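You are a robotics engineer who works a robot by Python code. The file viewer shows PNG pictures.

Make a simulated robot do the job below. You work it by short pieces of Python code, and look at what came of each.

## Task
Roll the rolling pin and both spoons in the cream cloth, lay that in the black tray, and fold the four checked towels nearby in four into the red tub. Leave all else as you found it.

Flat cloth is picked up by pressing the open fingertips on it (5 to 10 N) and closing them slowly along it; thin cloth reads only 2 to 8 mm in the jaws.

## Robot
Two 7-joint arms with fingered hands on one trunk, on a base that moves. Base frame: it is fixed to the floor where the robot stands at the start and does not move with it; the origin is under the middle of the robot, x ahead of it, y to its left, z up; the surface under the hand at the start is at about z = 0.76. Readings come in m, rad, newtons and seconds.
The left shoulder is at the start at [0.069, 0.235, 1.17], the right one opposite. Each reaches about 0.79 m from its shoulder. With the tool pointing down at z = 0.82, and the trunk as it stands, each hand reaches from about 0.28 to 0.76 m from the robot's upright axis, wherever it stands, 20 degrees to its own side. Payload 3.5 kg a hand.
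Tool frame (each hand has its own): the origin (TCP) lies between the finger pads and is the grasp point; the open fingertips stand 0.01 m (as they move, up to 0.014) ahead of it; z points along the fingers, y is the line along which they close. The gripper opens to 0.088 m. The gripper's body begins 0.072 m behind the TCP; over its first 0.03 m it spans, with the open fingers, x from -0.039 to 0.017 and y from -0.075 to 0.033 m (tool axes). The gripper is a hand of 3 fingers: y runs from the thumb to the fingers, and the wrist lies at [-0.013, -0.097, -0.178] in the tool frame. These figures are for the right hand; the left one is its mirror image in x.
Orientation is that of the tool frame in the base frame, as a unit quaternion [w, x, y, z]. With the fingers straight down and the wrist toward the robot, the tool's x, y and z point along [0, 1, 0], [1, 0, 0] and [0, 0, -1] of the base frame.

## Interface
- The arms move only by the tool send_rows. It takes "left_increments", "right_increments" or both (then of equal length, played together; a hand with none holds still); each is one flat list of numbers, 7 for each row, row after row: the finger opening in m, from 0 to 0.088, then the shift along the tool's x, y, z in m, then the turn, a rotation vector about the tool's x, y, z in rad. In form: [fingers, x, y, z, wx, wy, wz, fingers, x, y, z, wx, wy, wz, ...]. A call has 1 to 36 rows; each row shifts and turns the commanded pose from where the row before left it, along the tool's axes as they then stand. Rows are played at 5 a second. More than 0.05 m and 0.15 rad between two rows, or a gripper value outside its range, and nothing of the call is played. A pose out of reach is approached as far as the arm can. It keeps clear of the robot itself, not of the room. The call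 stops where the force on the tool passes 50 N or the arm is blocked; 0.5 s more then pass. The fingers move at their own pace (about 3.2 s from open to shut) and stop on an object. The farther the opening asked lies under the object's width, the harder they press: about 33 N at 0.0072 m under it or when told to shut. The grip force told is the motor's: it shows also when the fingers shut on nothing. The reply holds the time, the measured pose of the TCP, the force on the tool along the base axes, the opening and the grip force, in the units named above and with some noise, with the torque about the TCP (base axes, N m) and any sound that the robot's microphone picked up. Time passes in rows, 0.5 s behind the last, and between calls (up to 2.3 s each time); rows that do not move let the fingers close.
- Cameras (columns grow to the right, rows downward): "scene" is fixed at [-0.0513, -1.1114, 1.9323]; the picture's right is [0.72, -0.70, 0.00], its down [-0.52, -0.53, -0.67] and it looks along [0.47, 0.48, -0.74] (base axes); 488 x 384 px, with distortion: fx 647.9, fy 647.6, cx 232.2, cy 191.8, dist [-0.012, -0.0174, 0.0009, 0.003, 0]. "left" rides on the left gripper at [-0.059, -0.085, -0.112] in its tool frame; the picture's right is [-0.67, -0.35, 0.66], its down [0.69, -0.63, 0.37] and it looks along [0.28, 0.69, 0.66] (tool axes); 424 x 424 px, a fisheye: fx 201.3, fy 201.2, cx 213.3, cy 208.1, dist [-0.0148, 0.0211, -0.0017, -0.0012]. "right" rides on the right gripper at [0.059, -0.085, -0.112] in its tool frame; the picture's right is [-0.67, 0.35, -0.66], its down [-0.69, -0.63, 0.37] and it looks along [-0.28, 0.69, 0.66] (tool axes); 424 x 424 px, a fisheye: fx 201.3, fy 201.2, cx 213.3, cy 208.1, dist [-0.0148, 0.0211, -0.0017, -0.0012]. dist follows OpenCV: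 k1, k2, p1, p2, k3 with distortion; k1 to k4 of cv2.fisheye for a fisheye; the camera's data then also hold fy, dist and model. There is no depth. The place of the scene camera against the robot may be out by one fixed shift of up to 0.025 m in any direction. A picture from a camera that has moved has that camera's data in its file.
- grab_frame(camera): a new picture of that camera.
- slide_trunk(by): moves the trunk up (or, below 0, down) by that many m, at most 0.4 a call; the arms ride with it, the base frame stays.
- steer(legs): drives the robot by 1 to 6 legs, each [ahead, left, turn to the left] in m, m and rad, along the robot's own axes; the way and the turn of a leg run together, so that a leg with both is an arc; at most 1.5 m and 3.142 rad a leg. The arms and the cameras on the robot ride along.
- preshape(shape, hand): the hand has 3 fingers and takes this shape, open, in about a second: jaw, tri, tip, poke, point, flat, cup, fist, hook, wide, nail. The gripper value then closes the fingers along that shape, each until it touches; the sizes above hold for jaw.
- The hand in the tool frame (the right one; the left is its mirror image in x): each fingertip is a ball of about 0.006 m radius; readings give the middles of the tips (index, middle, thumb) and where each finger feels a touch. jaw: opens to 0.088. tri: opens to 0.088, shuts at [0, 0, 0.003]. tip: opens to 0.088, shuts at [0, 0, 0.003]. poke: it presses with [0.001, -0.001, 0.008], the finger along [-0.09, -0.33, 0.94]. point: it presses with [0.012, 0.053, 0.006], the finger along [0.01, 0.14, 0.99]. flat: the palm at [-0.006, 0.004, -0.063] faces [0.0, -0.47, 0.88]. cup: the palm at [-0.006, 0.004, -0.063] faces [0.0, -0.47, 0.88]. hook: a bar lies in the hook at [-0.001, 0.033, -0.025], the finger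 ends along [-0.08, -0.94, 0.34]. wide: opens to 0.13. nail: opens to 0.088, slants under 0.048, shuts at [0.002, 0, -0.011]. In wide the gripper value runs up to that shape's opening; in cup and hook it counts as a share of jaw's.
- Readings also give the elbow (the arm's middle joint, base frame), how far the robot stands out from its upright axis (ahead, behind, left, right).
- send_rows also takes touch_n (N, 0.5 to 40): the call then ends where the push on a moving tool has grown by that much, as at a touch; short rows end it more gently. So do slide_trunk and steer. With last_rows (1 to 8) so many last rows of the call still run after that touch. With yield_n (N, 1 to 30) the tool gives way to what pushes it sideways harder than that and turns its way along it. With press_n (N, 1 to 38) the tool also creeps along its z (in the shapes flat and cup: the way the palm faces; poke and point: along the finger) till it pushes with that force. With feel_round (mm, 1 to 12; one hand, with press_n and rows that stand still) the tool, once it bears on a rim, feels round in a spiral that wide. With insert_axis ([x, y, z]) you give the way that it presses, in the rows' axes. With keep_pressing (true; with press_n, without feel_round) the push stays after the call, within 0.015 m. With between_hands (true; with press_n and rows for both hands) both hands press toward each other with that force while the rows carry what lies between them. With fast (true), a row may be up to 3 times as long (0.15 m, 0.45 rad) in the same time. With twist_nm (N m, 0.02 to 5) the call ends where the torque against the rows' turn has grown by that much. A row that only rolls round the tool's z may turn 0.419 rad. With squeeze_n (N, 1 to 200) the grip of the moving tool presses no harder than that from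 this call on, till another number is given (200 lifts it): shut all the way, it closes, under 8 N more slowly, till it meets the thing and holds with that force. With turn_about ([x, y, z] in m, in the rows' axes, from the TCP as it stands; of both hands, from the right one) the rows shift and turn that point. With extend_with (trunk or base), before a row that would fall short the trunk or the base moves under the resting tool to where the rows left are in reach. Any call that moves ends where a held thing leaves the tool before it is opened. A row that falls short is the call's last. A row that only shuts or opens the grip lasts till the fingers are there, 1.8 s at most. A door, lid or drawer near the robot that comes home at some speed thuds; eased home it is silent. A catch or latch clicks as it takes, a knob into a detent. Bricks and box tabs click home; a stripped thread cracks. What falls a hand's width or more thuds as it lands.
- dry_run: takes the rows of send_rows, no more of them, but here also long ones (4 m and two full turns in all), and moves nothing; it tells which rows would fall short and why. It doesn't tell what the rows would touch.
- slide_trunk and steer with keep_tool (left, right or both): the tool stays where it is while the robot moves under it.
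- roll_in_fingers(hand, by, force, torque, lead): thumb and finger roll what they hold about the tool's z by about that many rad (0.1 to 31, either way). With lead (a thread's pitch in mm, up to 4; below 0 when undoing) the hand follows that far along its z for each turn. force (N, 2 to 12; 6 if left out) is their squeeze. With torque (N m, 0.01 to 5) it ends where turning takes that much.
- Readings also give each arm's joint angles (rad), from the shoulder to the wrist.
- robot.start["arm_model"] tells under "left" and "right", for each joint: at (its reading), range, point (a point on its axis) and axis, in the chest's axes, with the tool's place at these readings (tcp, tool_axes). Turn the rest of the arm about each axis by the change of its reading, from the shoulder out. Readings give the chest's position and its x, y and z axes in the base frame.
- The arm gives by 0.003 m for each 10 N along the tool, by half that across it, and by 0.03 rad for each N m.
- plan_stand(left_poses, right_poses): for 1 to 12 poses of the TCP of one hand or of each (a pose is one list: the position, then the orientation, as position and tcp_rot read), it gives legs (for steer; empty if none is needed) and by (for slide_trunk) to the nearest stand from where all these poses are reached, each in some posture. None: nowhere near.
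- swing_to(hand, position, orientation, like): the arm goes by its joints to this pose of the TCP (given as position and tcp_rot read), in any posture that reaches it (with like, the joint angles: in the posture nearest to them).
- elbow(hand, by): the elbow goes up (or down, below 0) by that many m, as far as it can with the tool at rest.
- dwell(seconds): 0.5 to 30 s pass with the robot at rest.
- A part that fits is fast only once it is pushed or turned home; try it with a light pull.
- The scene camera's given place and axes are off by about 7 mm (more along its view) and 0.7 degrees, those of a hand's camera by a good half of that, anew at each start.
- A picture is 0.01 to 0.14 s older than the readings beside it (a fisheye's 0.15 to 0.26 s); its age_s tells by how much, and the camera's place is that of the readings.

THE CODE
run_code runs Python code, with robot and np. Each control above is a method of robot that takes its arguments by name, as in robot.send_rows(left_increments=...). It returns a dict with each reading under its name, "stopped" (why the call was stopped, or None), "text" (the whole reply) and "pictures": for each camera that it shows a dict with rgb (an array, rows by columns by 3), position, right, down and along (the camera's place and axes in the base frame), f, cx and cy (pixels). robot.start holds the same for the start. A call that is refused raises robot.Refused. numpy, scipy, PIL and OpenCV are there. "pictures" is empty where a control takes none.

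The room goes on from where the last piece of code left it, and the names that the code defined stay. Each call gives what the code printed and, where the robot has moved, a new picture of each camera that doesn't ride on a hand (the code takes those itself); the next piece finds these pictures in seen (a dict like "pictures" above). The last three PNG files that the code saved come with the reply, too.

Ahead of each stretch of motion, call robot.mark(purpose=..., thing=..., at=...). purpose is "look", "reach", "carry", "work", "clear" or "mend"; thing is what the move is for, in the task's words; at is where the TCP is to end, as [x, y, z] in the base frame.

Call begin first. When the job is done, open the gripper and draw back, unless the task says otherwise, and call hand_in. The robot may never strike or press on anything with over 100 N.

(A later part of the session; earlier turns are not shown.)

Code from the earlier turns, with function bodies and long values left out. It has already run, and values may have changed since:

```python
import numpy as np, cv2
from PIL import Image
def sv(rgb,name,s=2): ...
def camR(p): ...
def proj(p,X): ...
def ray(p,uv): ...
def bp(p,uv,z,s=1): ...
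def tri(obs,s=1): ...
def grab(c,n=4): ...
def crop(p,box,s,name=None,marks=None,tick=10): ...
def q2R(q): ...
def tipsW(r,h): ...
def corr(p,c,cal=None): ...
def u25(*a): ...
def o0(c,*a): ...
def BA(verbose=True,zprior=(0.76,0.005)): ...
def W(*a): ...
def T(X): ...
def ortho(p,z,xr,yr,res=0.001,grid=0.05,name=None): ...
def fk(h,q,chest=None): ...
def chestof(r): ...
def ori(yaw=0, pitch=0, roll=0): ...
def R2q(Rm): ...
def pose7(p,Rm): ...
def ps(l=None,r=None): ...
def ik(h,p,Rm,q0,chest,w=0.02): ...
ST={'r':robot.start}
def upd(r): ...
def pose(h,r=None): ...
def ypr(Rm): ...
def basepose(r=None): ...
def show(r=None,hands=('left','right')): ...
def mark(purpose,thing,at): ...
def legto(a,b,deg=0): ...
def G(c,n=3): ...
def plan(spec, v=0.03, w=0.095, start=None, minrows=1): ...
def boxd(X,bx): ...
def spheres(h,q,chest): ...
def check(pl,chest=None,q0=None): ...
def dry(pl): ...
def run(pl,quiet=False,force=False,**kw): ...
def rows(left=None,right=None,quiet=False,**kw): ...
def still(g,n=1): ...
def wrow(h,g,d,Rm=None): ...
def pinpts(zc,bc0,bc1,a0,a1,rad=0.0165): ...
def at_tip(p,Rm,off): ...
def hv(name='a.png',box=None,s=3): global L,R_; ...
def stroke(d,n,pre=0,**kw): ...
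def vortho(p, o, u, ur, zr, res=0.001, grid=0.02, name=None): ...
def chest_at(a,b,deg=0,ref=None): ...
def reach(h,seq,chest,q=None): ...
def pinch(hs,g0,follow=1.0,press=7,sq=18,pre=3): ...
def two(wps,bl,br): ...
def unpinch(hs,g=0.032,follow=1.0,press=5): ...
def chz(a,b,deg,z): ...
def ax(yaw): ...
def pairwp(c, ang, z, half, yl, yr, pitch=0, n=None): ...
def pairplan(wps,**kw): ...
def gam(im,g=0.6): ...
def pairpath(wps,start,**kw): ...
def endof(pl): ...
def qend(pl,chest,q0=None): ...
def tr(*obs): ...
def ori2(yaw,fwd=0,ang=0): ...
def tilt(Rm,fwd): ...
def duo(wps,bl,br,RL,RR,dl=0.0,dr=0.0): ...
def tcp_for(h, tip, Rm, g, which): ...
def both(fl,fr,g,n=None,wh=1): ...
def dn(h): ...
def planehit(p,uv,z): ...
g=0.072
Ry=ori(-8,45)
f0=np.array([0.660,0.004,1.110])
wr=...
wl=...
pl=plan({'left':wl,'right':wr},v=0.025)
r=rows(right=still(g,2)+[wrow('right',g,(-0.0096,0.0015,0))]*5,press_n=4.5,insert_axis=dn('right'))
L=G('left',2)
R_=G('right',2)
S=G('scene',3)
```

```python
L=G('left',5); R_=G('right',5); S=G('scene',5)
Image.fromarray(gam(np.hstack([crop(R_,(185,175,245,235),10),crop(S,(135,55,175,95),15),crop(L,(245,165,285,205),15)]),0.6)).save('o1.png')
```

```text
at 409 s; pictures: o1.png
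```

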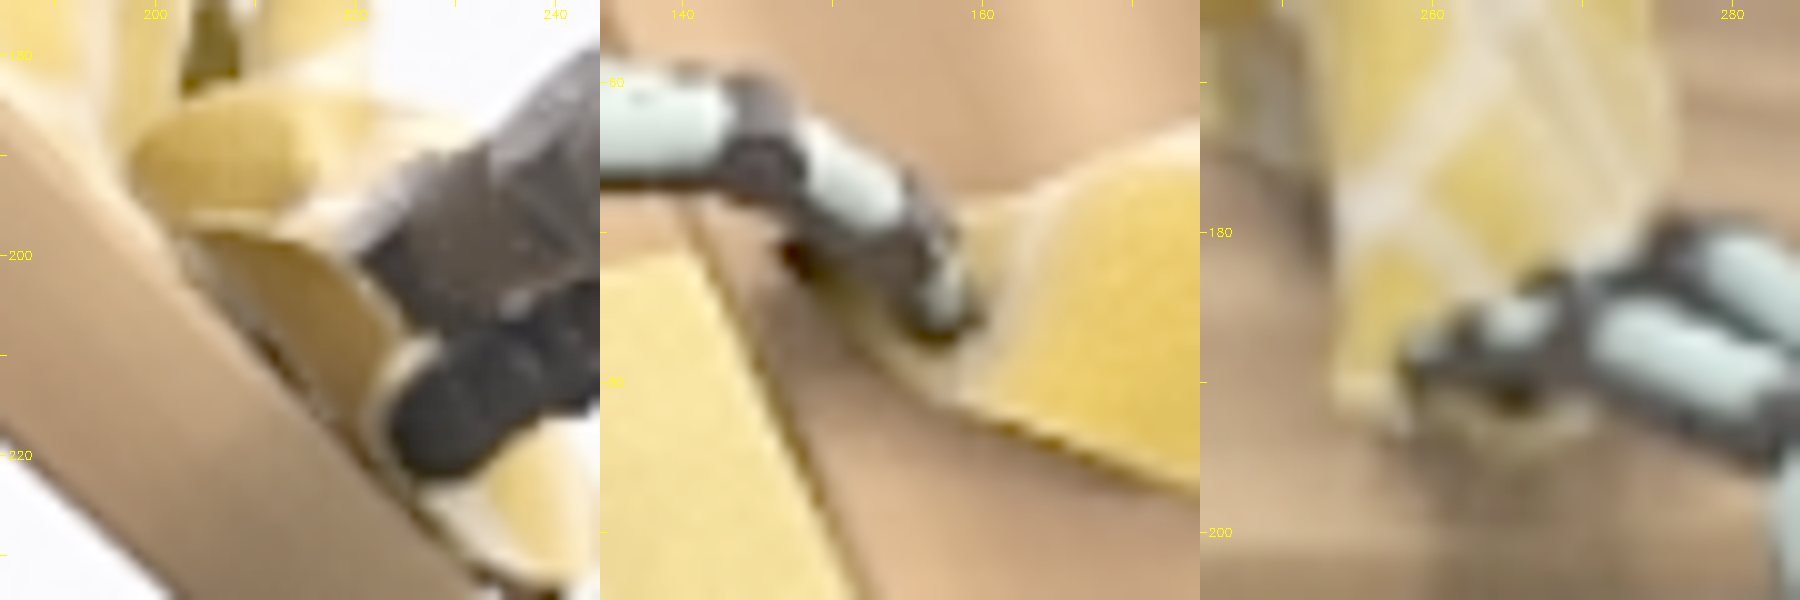

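```python
tr((S,(146.5,71)),(L,(271,191.5)))
for uv in [(222,206),(216,198),(202,196.5)]:
    tr((S,(146.5,71)),(R_,uv)); tr((L,(271,191.5)),(R_,uv)); tr((L,(264,194.5)),(R_,uv)); print()
print(proj(R_,tipsW(ST['r'],'right')),proj(L,tipsW(ST['r'],'right')),proj(S,tipsW(ST['r'],'right')))
```

```text
[0.5972 0.0118 1.116 ] [array([ 0.4, -0.4]), array([0.3, 0.5])]
[0.5981 0.0203 1.1103] [array([ 0. , -0.6]), array([-0.1,  1.7])]
[0.598  0.0175 1.1146] [array([-2.3,  0.8]), array([6. , 0.2])]
[0.5992 0.0229 1.1097] [array([ 1.3, -0.4]), array([-3.2, -0.3])]

[0.5994 0.0263 1.1091] [array([-0.1, -2. ]), array([-0.6,  5.3])]
[0.5929 0.0264 1.1169] [array([-3.5,  1.5]), array([ 9.5, -0. ])]
[0.5952 0.0308 1.1119] [array([-0., -0.]), array([0., 0.])]

[0.601  0.0347 1.1024] [array([-0.1, -1.9]), array([-0.6,  5.1])]
[0.5909 0.0327 1.1145] [array([-5.8,  3.2]), array([16.8, -1.4])]
[0.5953 0.0357 1.1091] [array([-2.5,  1.3]), array([ 7.1, -0.2])]

[[217.3135 207.2721]
 [226.277  217.4733]
 [175.7601 297.4723]] [[263.0015 189.5214]
 [267.7266 190.1851]
 [265.9766 233.7399]] [[155.4855  70.583 ]
 [156.5613  74.5761]
 [129.348   98.9668]]
at 409 s; pictures: none, as the robot has not moved
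```

```python
Ry2=ori(-5,33)
pl=plan({'right':[(tcp_for('right',(0.615,0.010,1.117),ori(-7,38),0.055,1),ori(-7,38),0.055,4),(tcp_for('right',(0.580,0.018,1.1115),Ry2,0.036,-1),Ry2,0.036,4)]},v=0.015)
r=run(pl); print(T(tipsW(r,'right')))
L=G('left',4); R_=G('right',4); S=G('scene',4)
Image.fromarray(gam(np.hstack([crop(R_,(150,190,250,290),6),crop(S,(125,45,185,105),10),crop(L,(240,160,290,210),12)]),0.7)).save('o1.png')
```

```text
t=411.6 stopped: None base [ 0.085 -0.021 -0.251] chest [ 0.057 -0.019  1.376] trunk [-0.451, 0.004]
  right [0.5992 0.0165 1.1249] ypr [-5.2 32.9  0.3] gap 0.0362 gF 0.1 F [ 0.6  1.4 -2.4] elb [ 0.278 -0.217  1.136] q [ 0.59 -0.02 -0.79  1.61 -0.14 -1.62  1.53]
  > right joints allow a turn about the tool's z of: [0.175, -5.76]
[[0.6215 0.0195 1.1358]
 [0.6191 0.0056 1.1349]
 [0.5803 0.0187 1.1103]]
at 412 s; pictures: scene, o1.png
```

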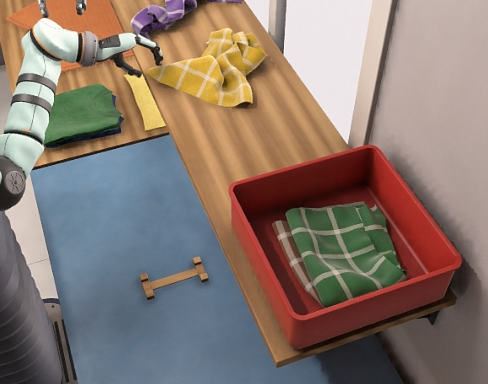

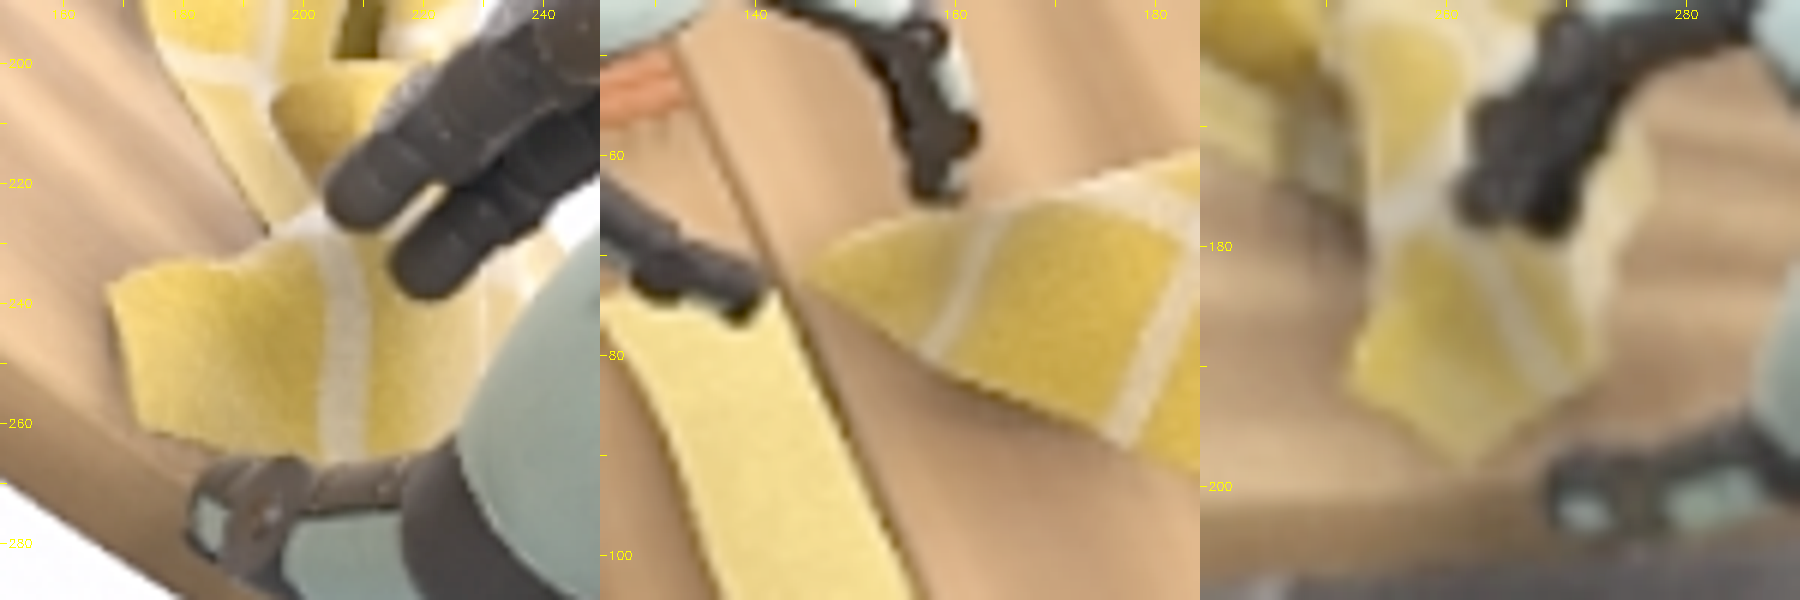

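```python
A=tr((R_,(173,260.5)),(S,(143.5,72)),(L,(261.5,199)))
g=0.048
f0=np.array([A[0]+0.033,A[1]-0.009,1.109])
pl=plan({'right':[(tcp_for('right',f0+[-0.002,0,0.016],Ry2,g,1),Ry2,g,3),(tcp_for('right',f0,Ry2,g,1),Ry2,g,3)]},v=0.015); pl['right']['rows'][:,0]=g
print([np.round((pl['right']['P'][k]+pl['right']['R'][k]@[0,-0.03,0.002])[[0,2]],3) for k in range(len(pl['right']['P']))])
r=run(pl,quiet=True)
r=rows(right=still(g,2)+[wrow('right',g,(-0.0078,0.0,0))]*3,press_n=4,insert_axis=dn('right'))
print(T(tipsW(r,'right')))
L=G('left',4); R_=G('right',4); S=G('scene',4)
Image.fromarray(gam(np.hstack([crop(R_,(160,170,260,270),6),crop(S,(115,45,175,105),10),crop(L,(240,170,290,220),12)]),0.7)).save('o1.png')
```

```text
[0.5948 0.0286 1.1021] [array([-3.4,  0.3]), array([ 0.8, -0.4]), array([ 1.4, -0.1])]
[array([0.575, 1.107]), array([0.575, 1.104]), array([0.575, 1.099]), array([0.575, 1.093]), array([0.576, 1.087]), array([0.577, 1.081]), array([0.577, 1.077])]
t=414.5 stopped: None base [ 0.085 -0.021 -0.251] chest [ 0.057 -0.019  1.376] trunk [-0.451, 0.004]
  right [0.5777 0.0236 1.0936] ypr [-4.8 33.1 -0.3] gap 0.0489 gF 0.1 F [3.2 2.  5.8] elb [ 0.259 -0.216  1.123] q [ 0.52 -0.03 -0.86  1.6  -0.23 -1.6   1.58]
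  > right joints allow a turn about the tool's z of: [0.175, -5.934]
[[0.6045 0.0267 1.1075]
 [0.6055 0.0122 1.1082]
 [0.5524 0.0252 1.0754]]
at 415 s; pictures: scene, o1.png
```

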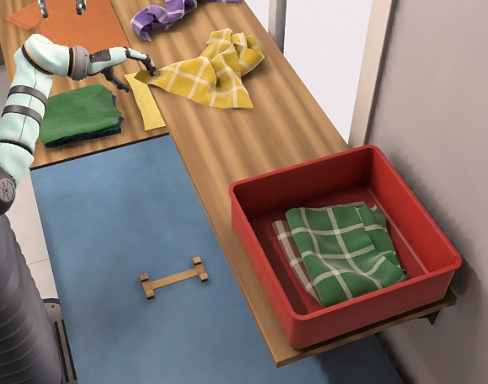

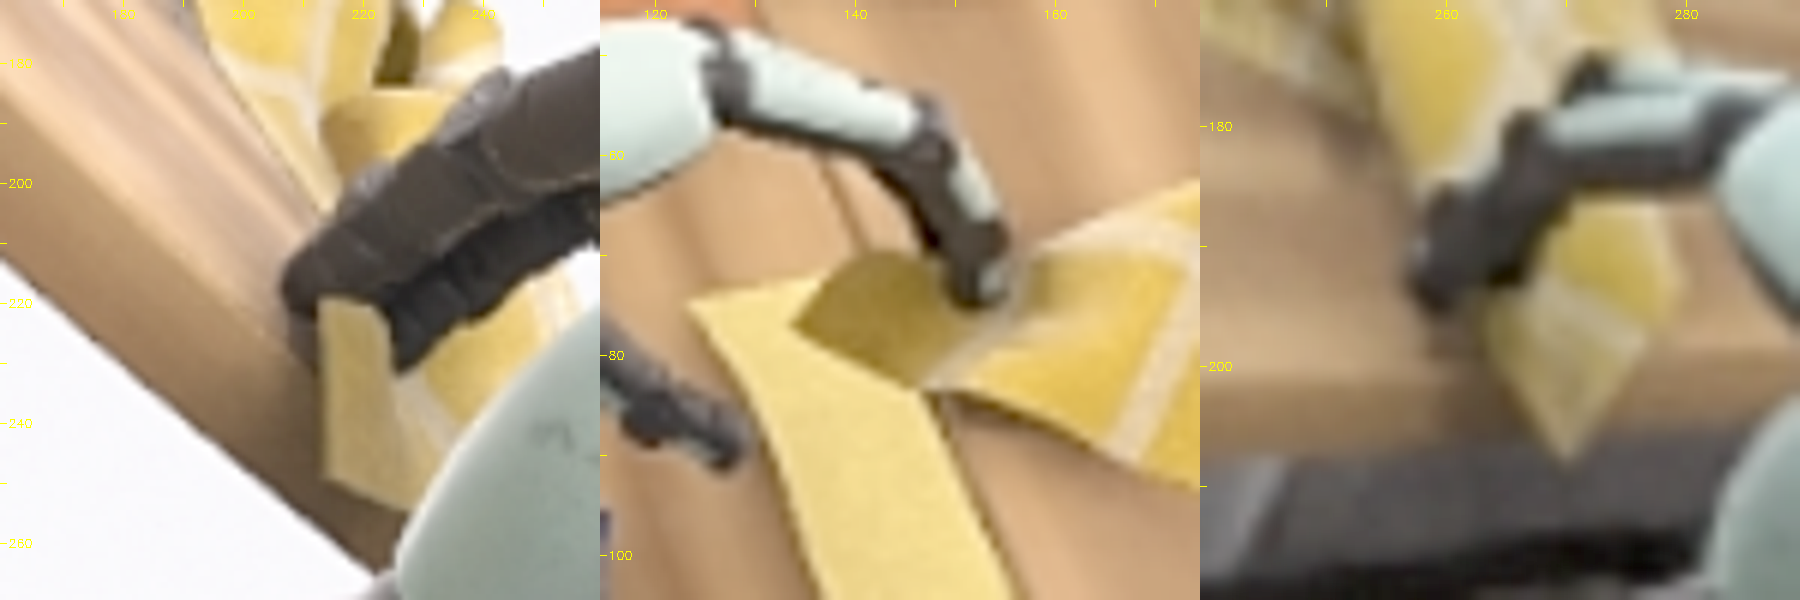

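```python
A=tr((R_,(213.5,249)),(S,(133.5,77)),(L,(270,208)))
tr((R_,(212.5,219)),(S,(140.5,69.5)),(L,(263,196)))
tr((S,(146.5,83.5)),(L,(276.5,197.5)))
```

```text
[0.5715 0.0236 1.0991] [array([-3.2, -0.2]), array([ 0.5, -0.2]), array([ 1.4, -0.1])]
[0.5907 0.0318 1.1094] [array([-2.2,  0.4]), array([ 1.1, -1.2]), array([1.5, 1. ])]
[ 0.5917 -0.0089  1.1032] [array([ 1.1, -1.1]), array([0.7, 1.4])]
at 415 s; pictures: none, as the robot has not moved
```

```python
Ry3=ori(-10,36)
wr=[(tcp_for('right',(a,b,z),Ry3,gg,-1),Ry3,gg,n) for a,b,z,gg,n in [(0.574,0.018,1.083,0.040,3),(0.578,0.017,1.105,0.028,3),(0.586,0.015,1.114,0.016,2),(0.595,0.013,1.117,0.004,3)]]
pl=plan({'right':wr},v=0.015); pl['right']['rows'][pl['right']['rows'][:,0]<0.0105,0]=0
r=run(pl,squeeze_n=20,quiet=True); r=rows(right=still(0,1))
L=G('left',4); R_=G('right',4); S=G('scene',4)
Image.fromarray(gam(np.hstack([crop(R_,(160,190,260,290),6),crop(S,(115,45,175,105),10),crop(L,(240,160,290,210),12)]),0.7)).save('o1.png')
```

```text
t=417.9 stopped: None base [ 0.085 -0.021 -0.251] chest [ 0.057 -0.019  1.376] trunk [-0.451, 0.004]
  right [0.5997 0.0124 1.1223] ypr [-10.2  35.6   0.2] gap 0.0 gF 19.7 F [-0.6  2.1 -0.2] elb [ 0.282 -0.214  1.139] q [ 0.61 -0.03 -0.84  1.56 -0.19 -1.71  1.68]
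  > left_mean force: [-1.56, 2.83, -0.99]
  > right_mean force: [0.32, 2.3, -0.18]
  > right joints allow a turn about the tool's z of: [0.175, -5.934]
at 418 s; pictures: scene, o1.png
```

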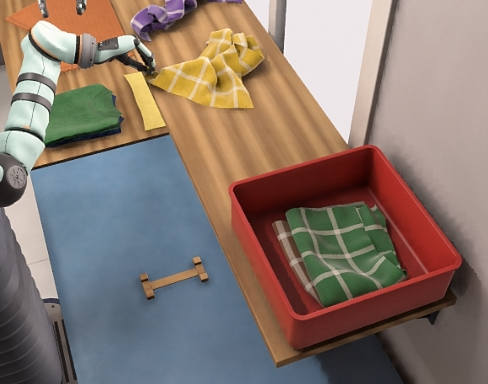

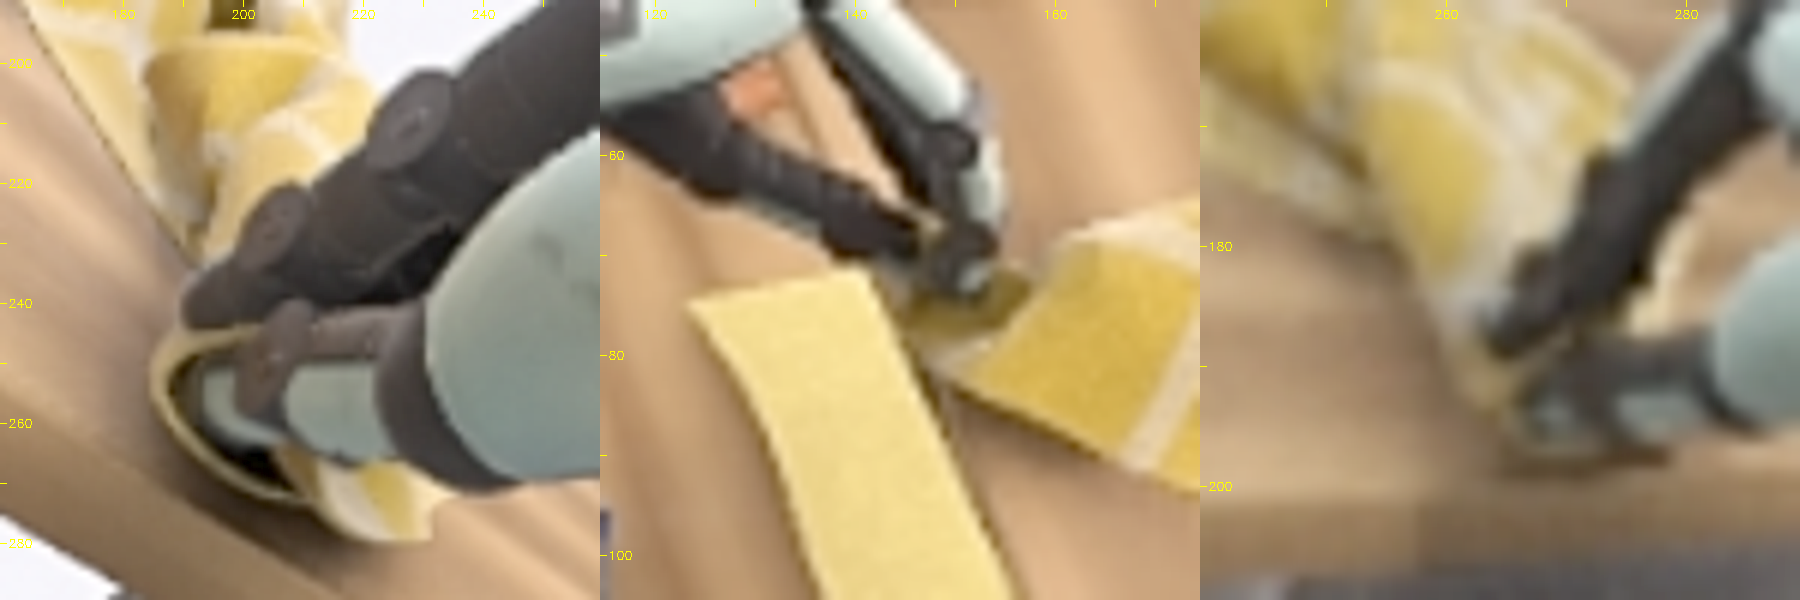

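```python
mark('carry','yellow checked towel',(0.48,-0.08,1.36))
pl=plan({'right':[((0.61,0.012,1.16),ori(-8,35),0,3),((0.66,0.0,1.33),ori(0,36),0),((0.65,-0.02,1.48),ori(8,42),0)]},v=0.028)
check(pl); r=run(pl)
L=G('left',1); R_=G('right',1)
Image.fromarray(np.hstack([L['rgb'],R_['rgb']])).resize((1484,742),Image.BICUBIC).save('o1.png')
```

```text
right rows 15 ikerr 0.0000 q [ 1.26  0.08 -0.26  1.7   0.54 -1.88  1.09] {}
t=421.5 stopped: None base [ 0.085 -0.021 -0.251] chest [ 0.058 -0.019  1.376] trunk [-0.451, 0.004]
  right [ 0.6496 -0.0202  1.4814] ypr [ 8.  42.3  0.2] gap 0.0 gF 20.3 F [ 0.9  0.9 -2.8] elb [ 0.412 -0.255  1.342] q [ 1.33  0.28 -0.44  1.72  0.71 -1.88  1.32]
  > right joints allow a turn about the tool's z of: [1.047, -2.618]
at 422 s; pictures: scene, o1.png
```

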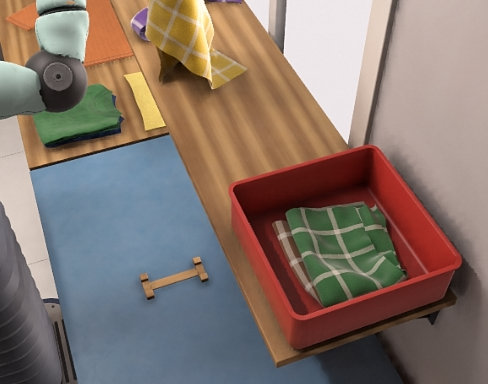

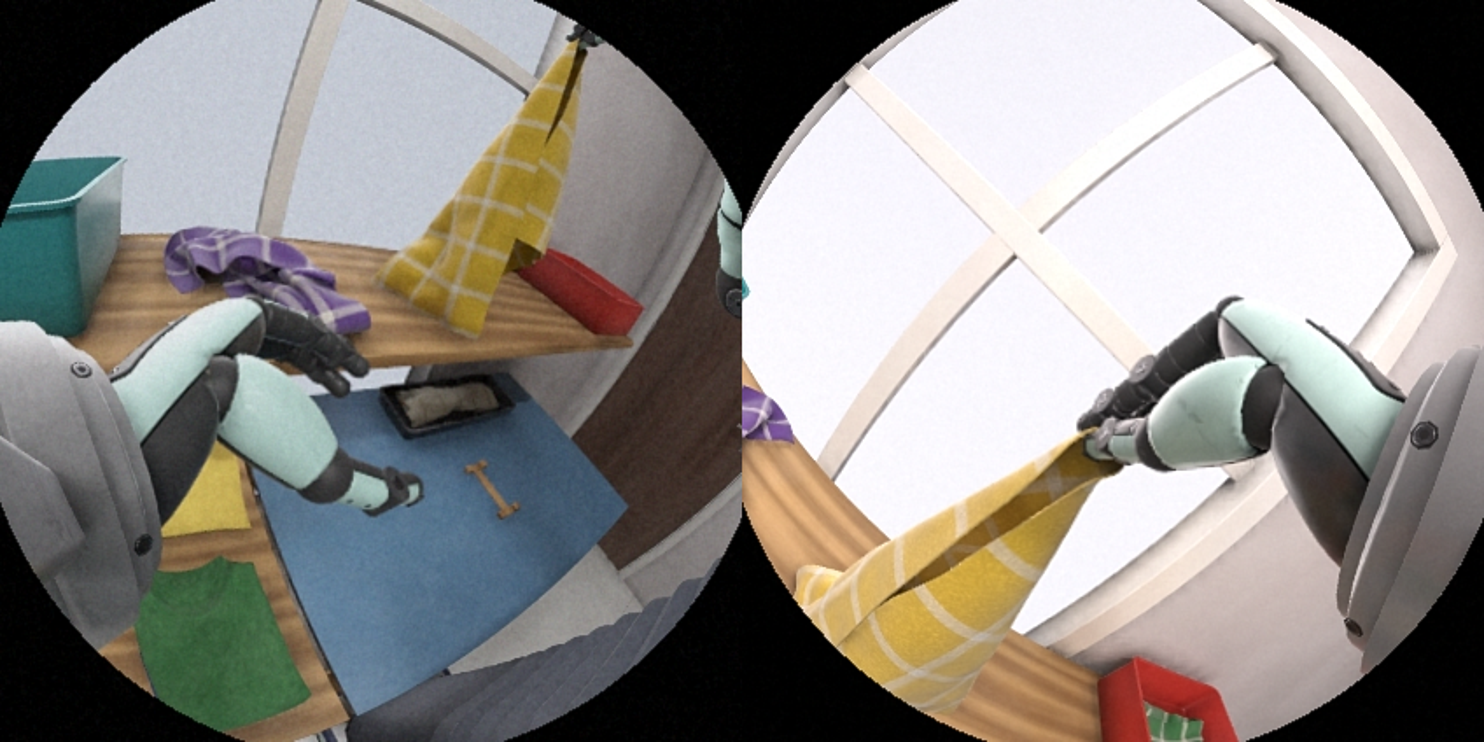

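```python
pl=plan({'right':[((0.60,-0.04,1.535),ori(10,46),0),((0.52,-0.06,1.49),ori(14,32),0),((0.49,-0.05,1.38),ori(14,20),0,6)],
         'left':[((0.465,0.21,1.15),ori(-4,0,-64),0.058),((0.46,0.18,1.14),ori(-2,0,-68),0.058),((0.455,0.15,1.13),ori(0,0,-70),0.058)]},v=0.026)
check(pl); r=run(pl)
r=upd(robot.dwell(seconds=1.0))
```

```text
right rows 13 ikerr 0.0000 q [ 1.33  0.6  -0.65  2.25  1.71 -2.48  2.14] {}
left rows 13 ikerr 0.0000 q [-0.12  0.25  0.17  2.09  1.69 -1.37  0.81] {}
t=427.1 stopped: None base [ 0.085 -0.021 -0.251] chest [ 0.058 -0.02   1.377] trunk [-0.451, 0.004]
  right [ 0.4894 -0.0508  1.3792] ypr [14.2 20.  -0.2] gap 0.0 gF 19.9 F [-0.3 -0.6 -0.1] elb [ 0.402 -0.346  1.378] q [ 1.36  0.62 -0.68  2.26  1.71 -2.44  2.15]
  left [0.455  0.1495 1.1305] ypr [  0.1   0.  -69.9] gap 0.0562 gF 0.0 F [-2.8  1.1 -1.3] elb [0.085 0.301 1.087] q [-0.13  0.26  0.17  2.1   1.69 -1.36  0.82]
  > left joints allow a turn about the tool's z of: [1.571, -2.443]
  > right joints allow a turn about the tool's z of: [0.524, -2.443]
at 428 s; pictures: scene
```

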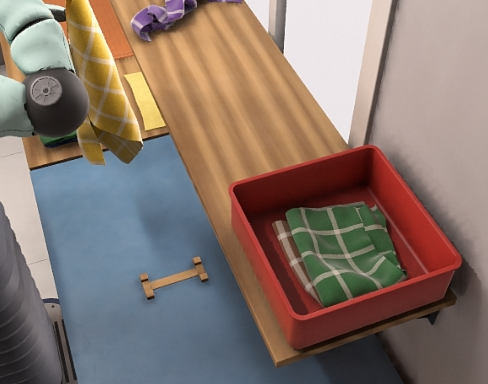

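```python
L=G('left',3); R_=G('right',3); S=G('scene',3)
Image.fromarray(np.hstack([L['rgb'],R_['rgb']])).resize((1484,742),Image.BICUBIC).save('o1.png')
Image.fromarray(gam(crop(S,(0,0,240,260),4),0.8)).save('o2.png')
```

```text
at 429 s; pictures: o1.png, o2.png
```

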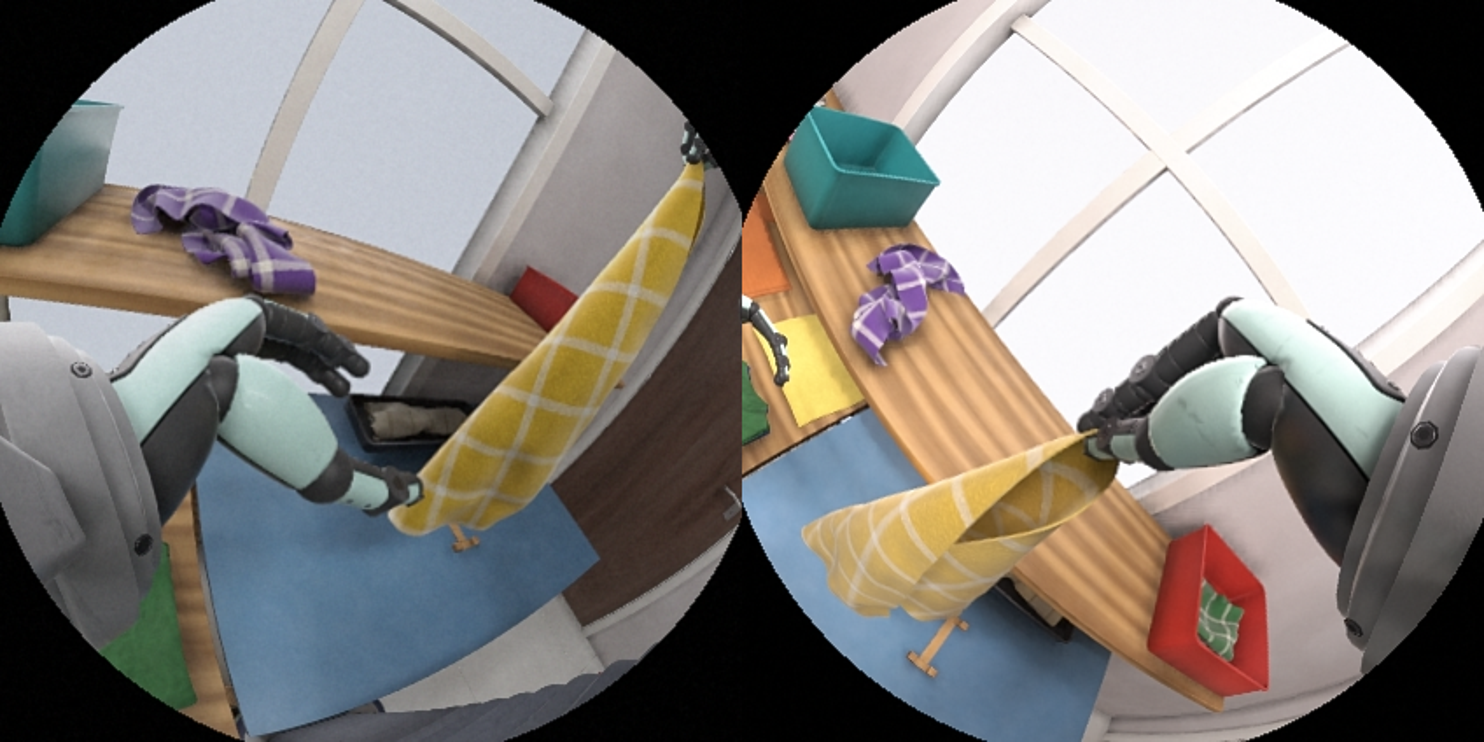

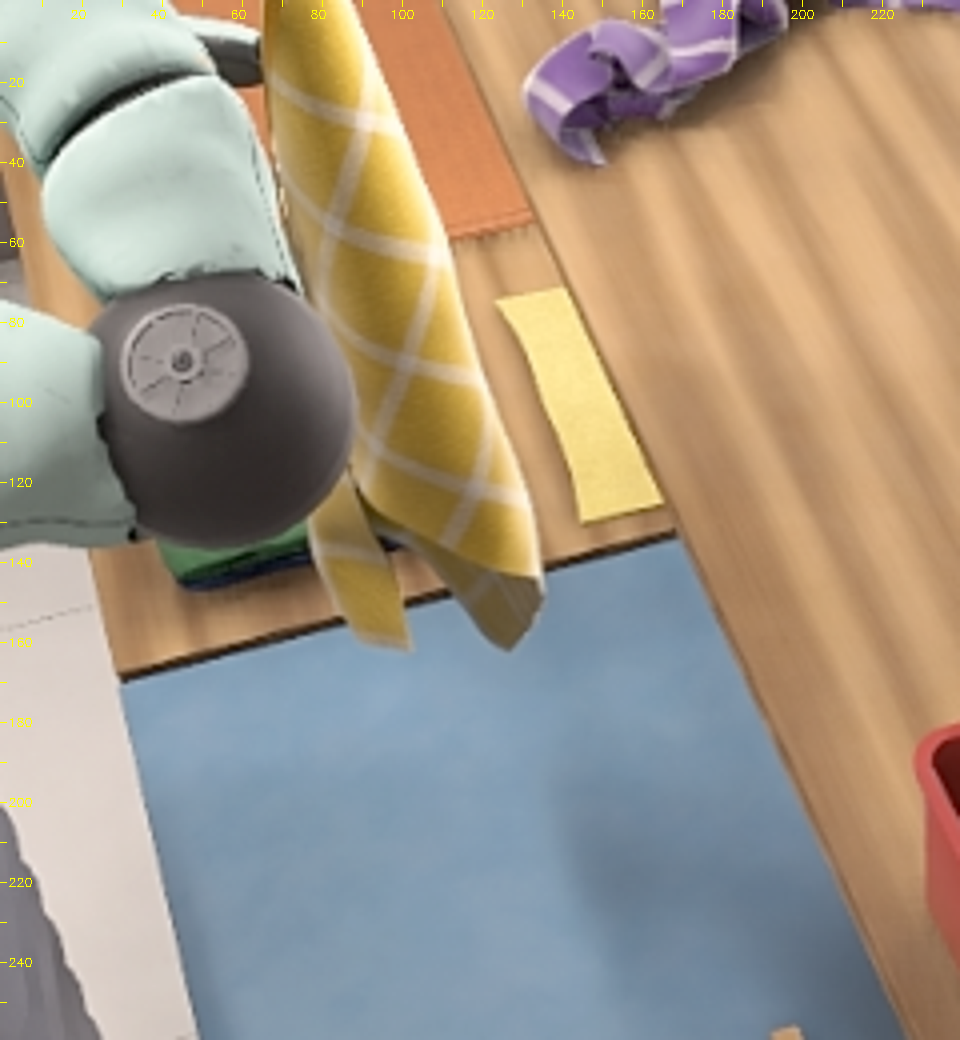

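```python
print(planehit(S,(102,162),1.03),planehit(S,(126,162),0.95))
mark('work','yellow checked towel',(0.465,-0.105,1.0))
pl=plan({'right':[((0.46,0.0,1.33),ori2(6,14),0,4),((0.405,0.08,1.225),ori2(-4,8),0,5),((0.415,0.04,1.125),ori2(-4,8),0,5),((0.465,-0.105,1.0),ori2(-4,8),0,8)],
         'left':[((0.44,0.22,1.10),ori(-10,0,-55),0.05),((0.43,0.28,1.04),ori(-25,0,-35),0.04),((0.41,0.27,0.98),ori(-35,0,-18),0.032),((0.39,0.16,0.90),ori(-45,0,0),0.032)]},v=0.03)
check(pl); r=run(pl)
L=G('left',1); R_=G('right',1); S=G('scene',1)
Image.fromarray(gam(np.hstack([L['rgb'],R_['rgb']]),0.9)).resize((1484,742),Image.BICUBIC).save('o1.png')
Image.fromarray(gam(crop(S,(0,60,240,300),4),0.9)).save('o2.png')
```

```text
[ 0.462 -0.123  1.03 ] [ 0.516 -0.058  0.95 ]
right rows 22 ikerr 0.0006 q [ 1.24  0.62 -1.88  2.04  0.8  -1.73  2.7 ] {}
left rows 22 ikerr 0.0000 q [-0.25  0.18 -0.14  1.92  0.94 -1.36 -0.35] {}
NOT RUN: right hand would fall short: row 14 (row 14: joint 7 at its end (1 is at the shoulder); short by 0.018 m and 0.0 rad; another posture of the arm reaches the last pose; with extend_with the robot looks for a place from which the rows are in reach)
Traceback (most recent call last):
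  File "code180", line 6, in <module>
    check(pl); r=run(pl)
                 ~~~^^^^
  File "code11", line 72, in run
    if 'every row is in reach' not in t: print('NOT RUN:',t); raise Exception('out of reach')
                                                              ^^^^^^^^^^^^^^^^^^^^^^^^^^^^^^^
Exception: out of reach
at 429 s; pictures: scene
```

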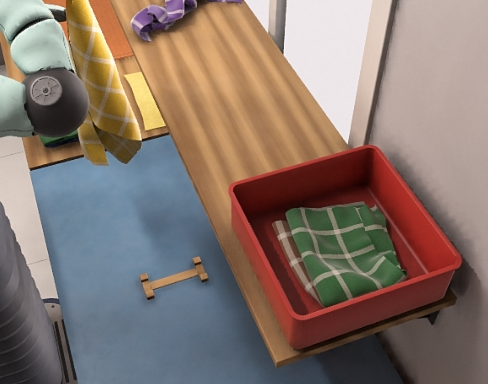

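```python
L=G('left',3); R_=G('right',3); S=G('scene',3)
Image.fromarray(gam(np.hstack([crop(R_,(25,235,225,365),5)]),1.3)).save('o1.png')
d=np.array(ray(S,(102,162))).ravel(); o=np.array(S['position'])
for s in np.arange(1.25,1.42,0.03):
    X=o+d*s; print(np.round(T(X),3),np.round(proj(R_,X),1),np.round(proj(L,X),1),round(float(np.linalg.norm(T(X)-pose('right')[0])),3))
for ro in (10,20):
    pl=plan({'right':[((0.46,0.0,1.33),ori(6,14,ro/2),0,4),((0.41,0.07,1.225),ori(-4,10,ro),0,5),((0.42,0.03,1.125),ori(-4,10,ro),0,5),((0.465,-0.105,1.0),ori(-4,10,ro/2),0,8)]},v=0.03)
    check(pl); print(dry(pl))
```

```text
[ 0.461 -0.14   1.047] [102.4 366.6] [316.8 268.2] 0.346
[ 0.463 -0.118  1.026] [ 91.1 358.5] [304.4 275.4] 0.361
[ 0.464 -0.097  1.005] [ 80.8 350.6] [291.4 282.5] 0.378
[ 0.466 -0.075  0.984] [ 71.5 342.9] [277.9 289.5] 0.397
[ 0.467 -0.054  0.963] [ 63.1 335.5] [264.  296.3] 0.417
[ 0.469 -0.032  0.942] [ 55.5 328.5] [249.8 302.8] 0.438
right rows 22 ikerr 0.0036 q [ 1.1   0.68 -1.78  2.07  0.64 -1.71  2.62] {}
right hand would fall short: row 9, 10, 11 (row 9: joint 7 at its end (1 is at the shoulder); short by 0.007 m and 0.0 rad; another posture of the arm reaches the last pose; with extend_with the robot looks for a place from which the rows are in reach)
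right rows 22 ikerr 0.0000 q [ 1.06  0.73 -1.75  2.09  0.52 -1.6   2.6 ] {}
every row is in reach
at 432 s; pictures: scene, o1.png
```

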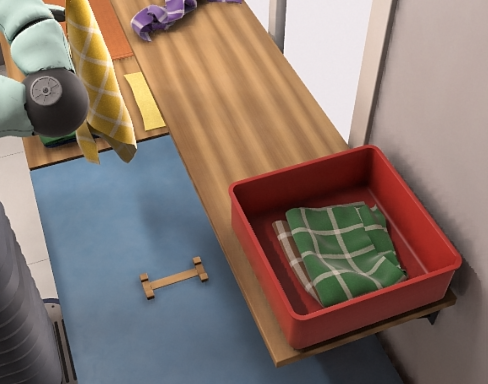

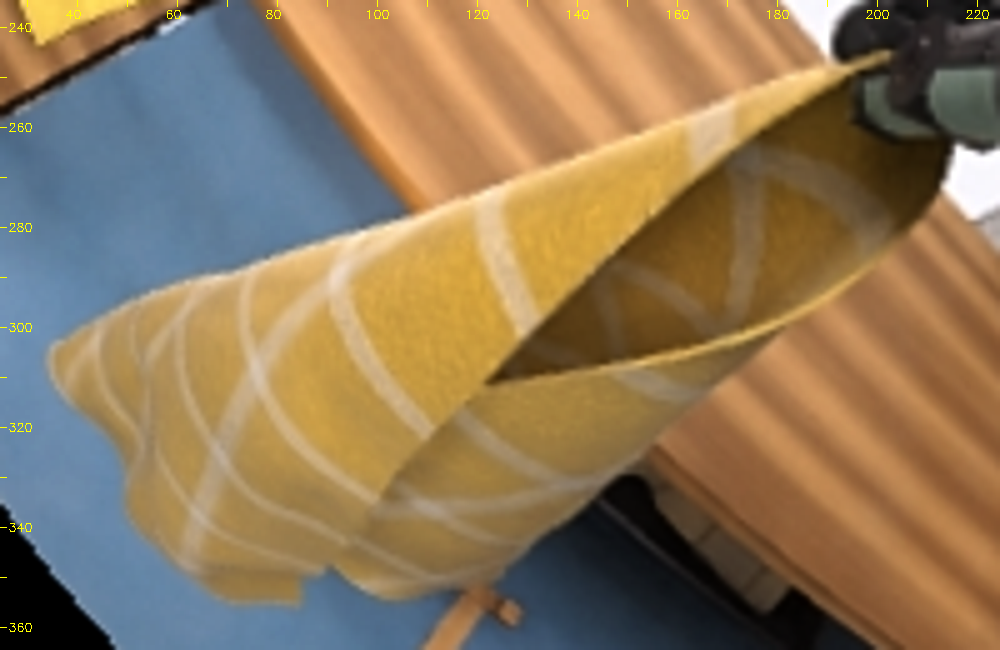

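```python
wl=[((0.44,0.22,1.10),ori(-10,0,-55),0.05),((0.43,0.28,1.04),ori(-25,0,-35),0.04),((0.41,0.26,0.98),ori(-35,0,-18),0.032),((0.37,0.13,0.90),ori(-40,0,0),0.032)]
for ro,a1,y in [(22,0.39,-8),(28,0.39,-8),(25,0.40,-4),(20,0.41,-4)]:
    pl=plan({'right':[((0.455,0.005,1.33),ori(4,13,ro/2),0,4),((a1,0.075,1.222),ori(y,8,ro),0,5),((a1+0.012,0.05,1.13),ori(y,8,ro),0,5),((0.505,-0.08,1.005),ori(y,12,ro/2),0,8)],'left':wl},v=0.03)
    t=dry(pl); print(ro,a1,t)
    if 'every row is in reach' in t: break
check(pl); r=run(pl)
L=G('left',1); R_=G('right',1); S=G('scene',1)
Image.fromarray(gam(np.hstack([L['rgb'],R_['rgb']]),0.9)).resize((1484,742),Image.BICUBIC).save('o1.png')
Image.fromarray(gam(crop(S,(0,60,240,300),4),0.9)).save('o2.png')
```

```text
22 0.39 right hand would fall short: row 7, 8, 9 (row 7: joint 7 at its end (1 is at the shoulder); short by 0.009 m and 0.017 rad; another posture of the arm reaches the last pose; with extend_with the robot looks for a place from which the rows are in reach)
28 0.39 right hand would fall short: row 7 (row 7: joint 7 at its end (1 is at the shoulder); short by 0.003 m and 0.0 rad; another posture of the arm reaches the last pose; with extend_with the robot looks for a place from which the rows are in reach)
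25 0.4 every row is in reach
right rows 22 ikerr 0.0000 q [ 1.08  0.67 -1.71  1.96  0.49 -1.49  2.55] {'shelf': (0.045, 'finger', 22)}
left rows 22 ikerr 0.0000 q [-0.33  0.11 -0.22  1.99  0.76 -1.29 -0.25] {}
t=437.2 stopped: None base [ 0.085 -0.021 -0.251] chest [ 0.057 -0.021  1.376] trunk [-0.451, 0.004]
  right [ 0.5042 -0.0792  1.0046] ypr [-4.  12.1 12.5] gap 0.0 gF 20.0 F [-0.1  2.2  0.2] elb [ 0.341 -0.393  1.242] q [ 0.92  0.68 -1.52  1.96  0.46 -1.52  2.39]
  left [0.3689 0.1299 0.9   ] ypr [-39.9  -0.1  -0.1] gap 0.0311 gF 0.1 F [-0.9  0.8 -0.4] elb [0.025 0.277 1.089] q [-0.31  0.23 -0.3   2.    0.76 -1.24 -0.14]
  > left joints allow a turn about the tool's z of: [5.585, -0.524]
  > right joints allow a turn about the tool's z of: [1.222, -5.934]
at 437 s; pictures: scene, o1.png, o2.png
```

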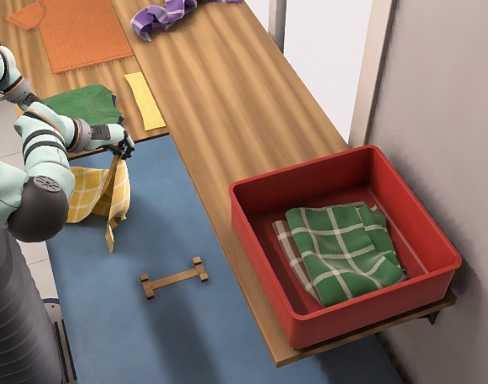

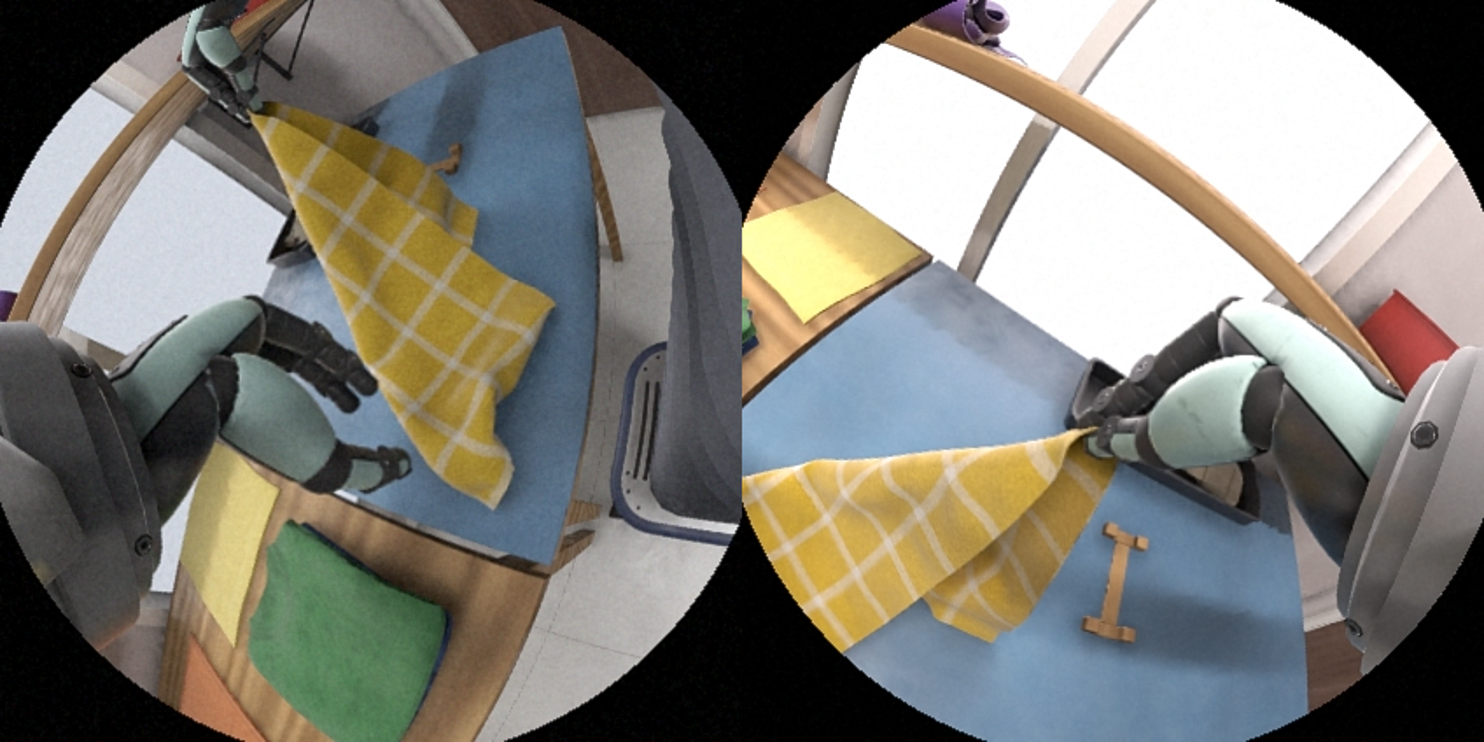

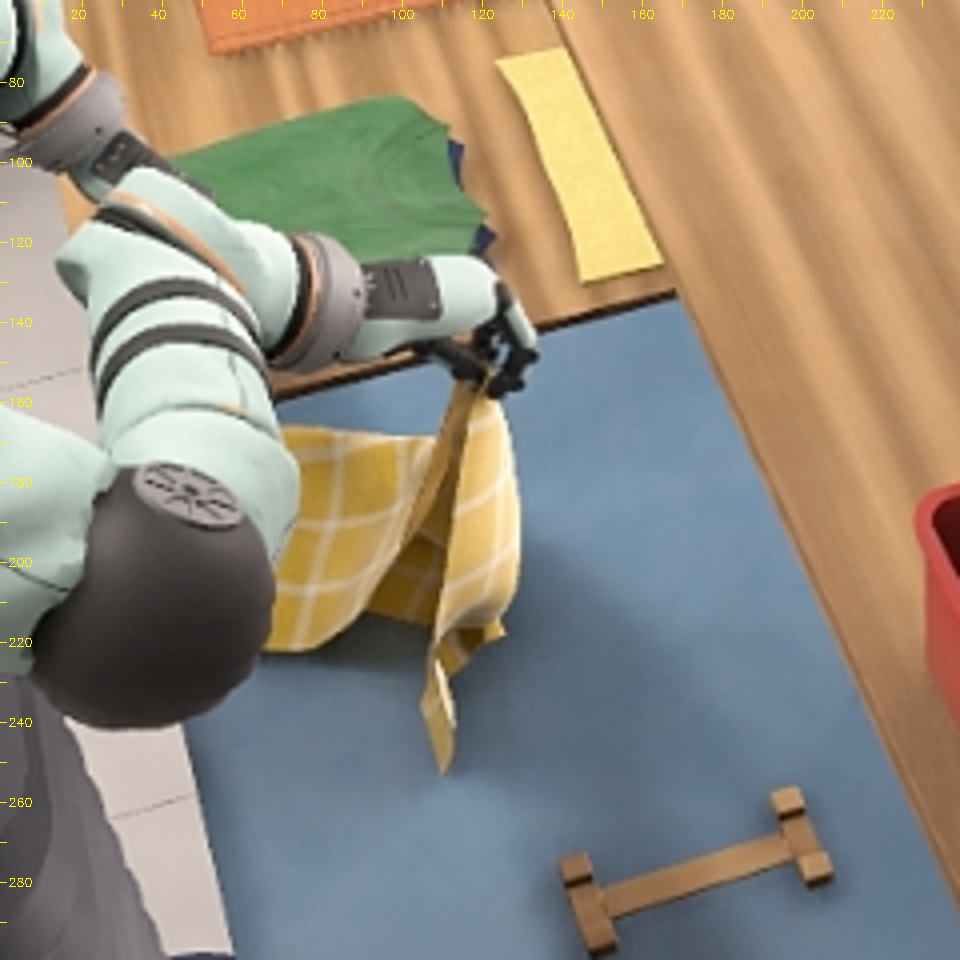

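```python
L=G('left',3); R_=G('right',3)
a=ortho(L,0.762,(0.30,0.56),(-0.14,0.17),0.0004,0.02); b=ortho(R_,0.762,(0.30,0.56),(-0.14,0.17),0.0004,0.02)
Image.fromarray(np.hstack([a,b])).save('o2.png')
D=tr((L,(555/1.75,304/1.75)),(R_,((845-742)/1.75,652/1.75)))
B=tr((L,(477/1.75,210/1.75)),(R_,((995-742)/1.75,642/1.75)))
print(np.linalg.norm(B-pose('right')[0]))
Image.fromarray(crop(L,(240,110,330,300),5)).save('o1.png')
```

```text
[ 0.3584 -0.0245  0.726 ] [array([-2.8,  2. ]), array([0.7, 3.6])]
[ 0.4396 -0.1345  0.763 ] [array([ 0.6, -0.5]), array([-0.3, -0.9])]
0.2561304861060267
at 437 s; pictures: o2.png, o1.png
```

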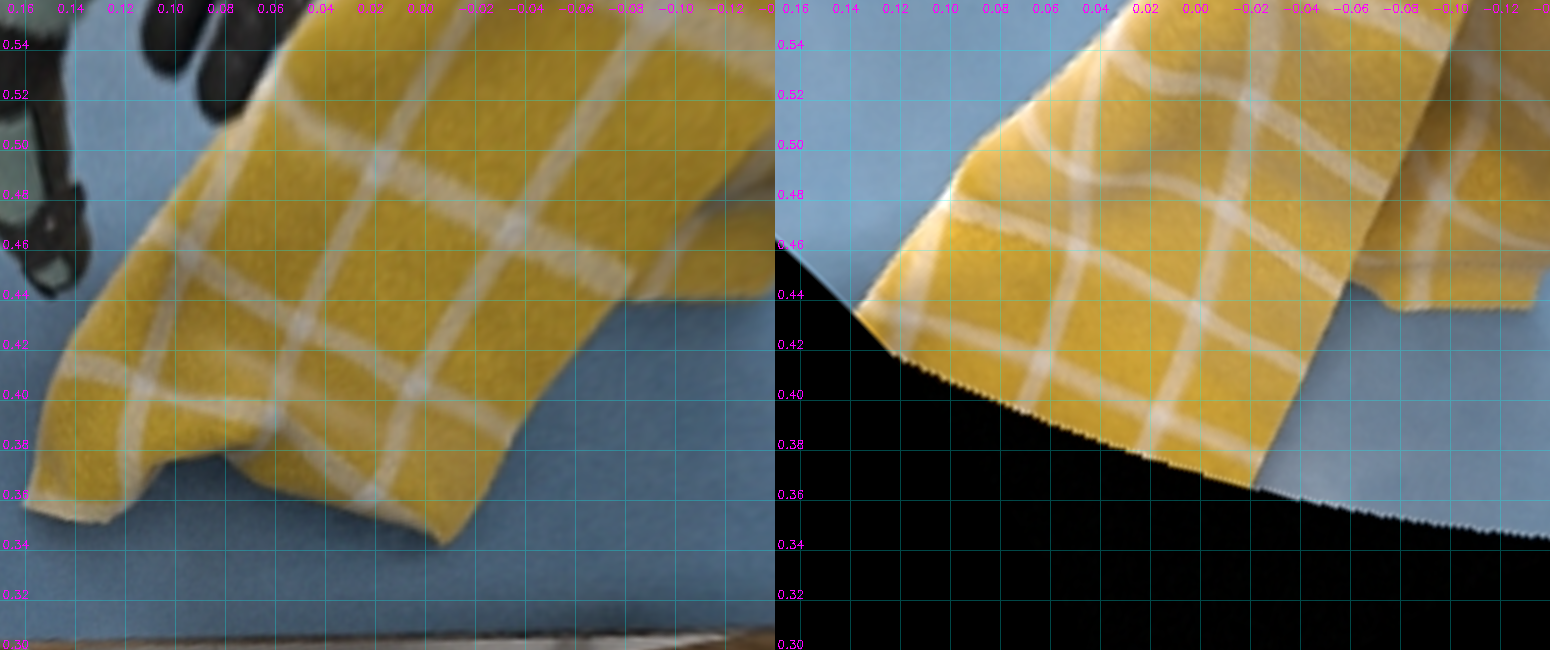

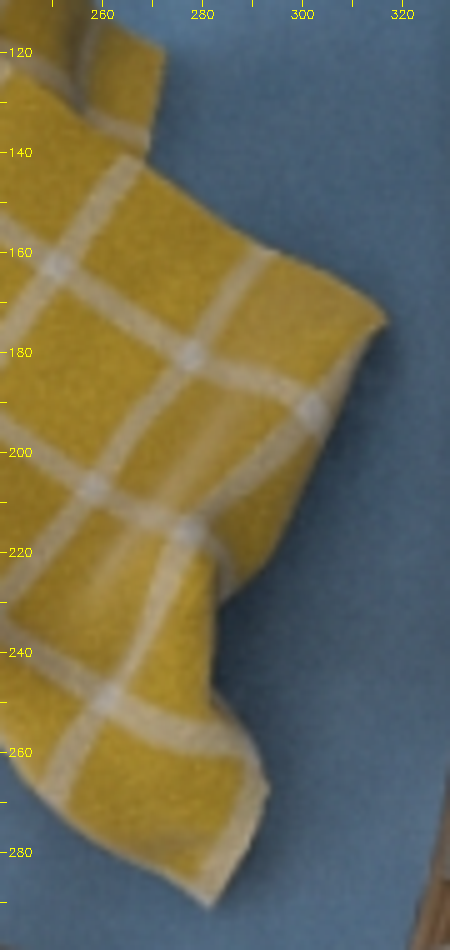

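```python
mark('mend','yellow checked towel',(0.535,-0.125,1.02))
pl=plan({'right':[((0.485,-0.055,1.06),ori(-4,14,14),0,4),((0.485,-0.055,1.095),ori(-4,16,14),0,4)]},v=0.02)
check(pl); r=run(pl)
L=G('left',2)
Image.fromarray(crop(L,(130,20,340,300),3.3)).save('o1.png')
```

```text
right rows 8 ikerr 0.0000 q [ 0.97  0.68 -1.39  2.19  0.65 -1.82  2.43] {'shelf': (0.046, 'finger', 0)}
t=439.3 stopped: None base [ 0.085 -0.021 -0.251] chest [ 0.057 -0.021  1.376] trunk [-0.451, 0.004]
  right [ 0.4854 -0.0553  1.0958] ypr [-3.8 15.5 13.9] gap 0.0 gF 19.6 F [-0.2  0.2 -2. ] elb [ 0.352 -0.387  1.256] q [ 0.96  0.67 -1.38  2.2   0.67 -1.83  2.43]
  > right joints allow a turn about the tool's z of: [1.047, -4.712]
at 439 s; pictures: scene, o1.png
```

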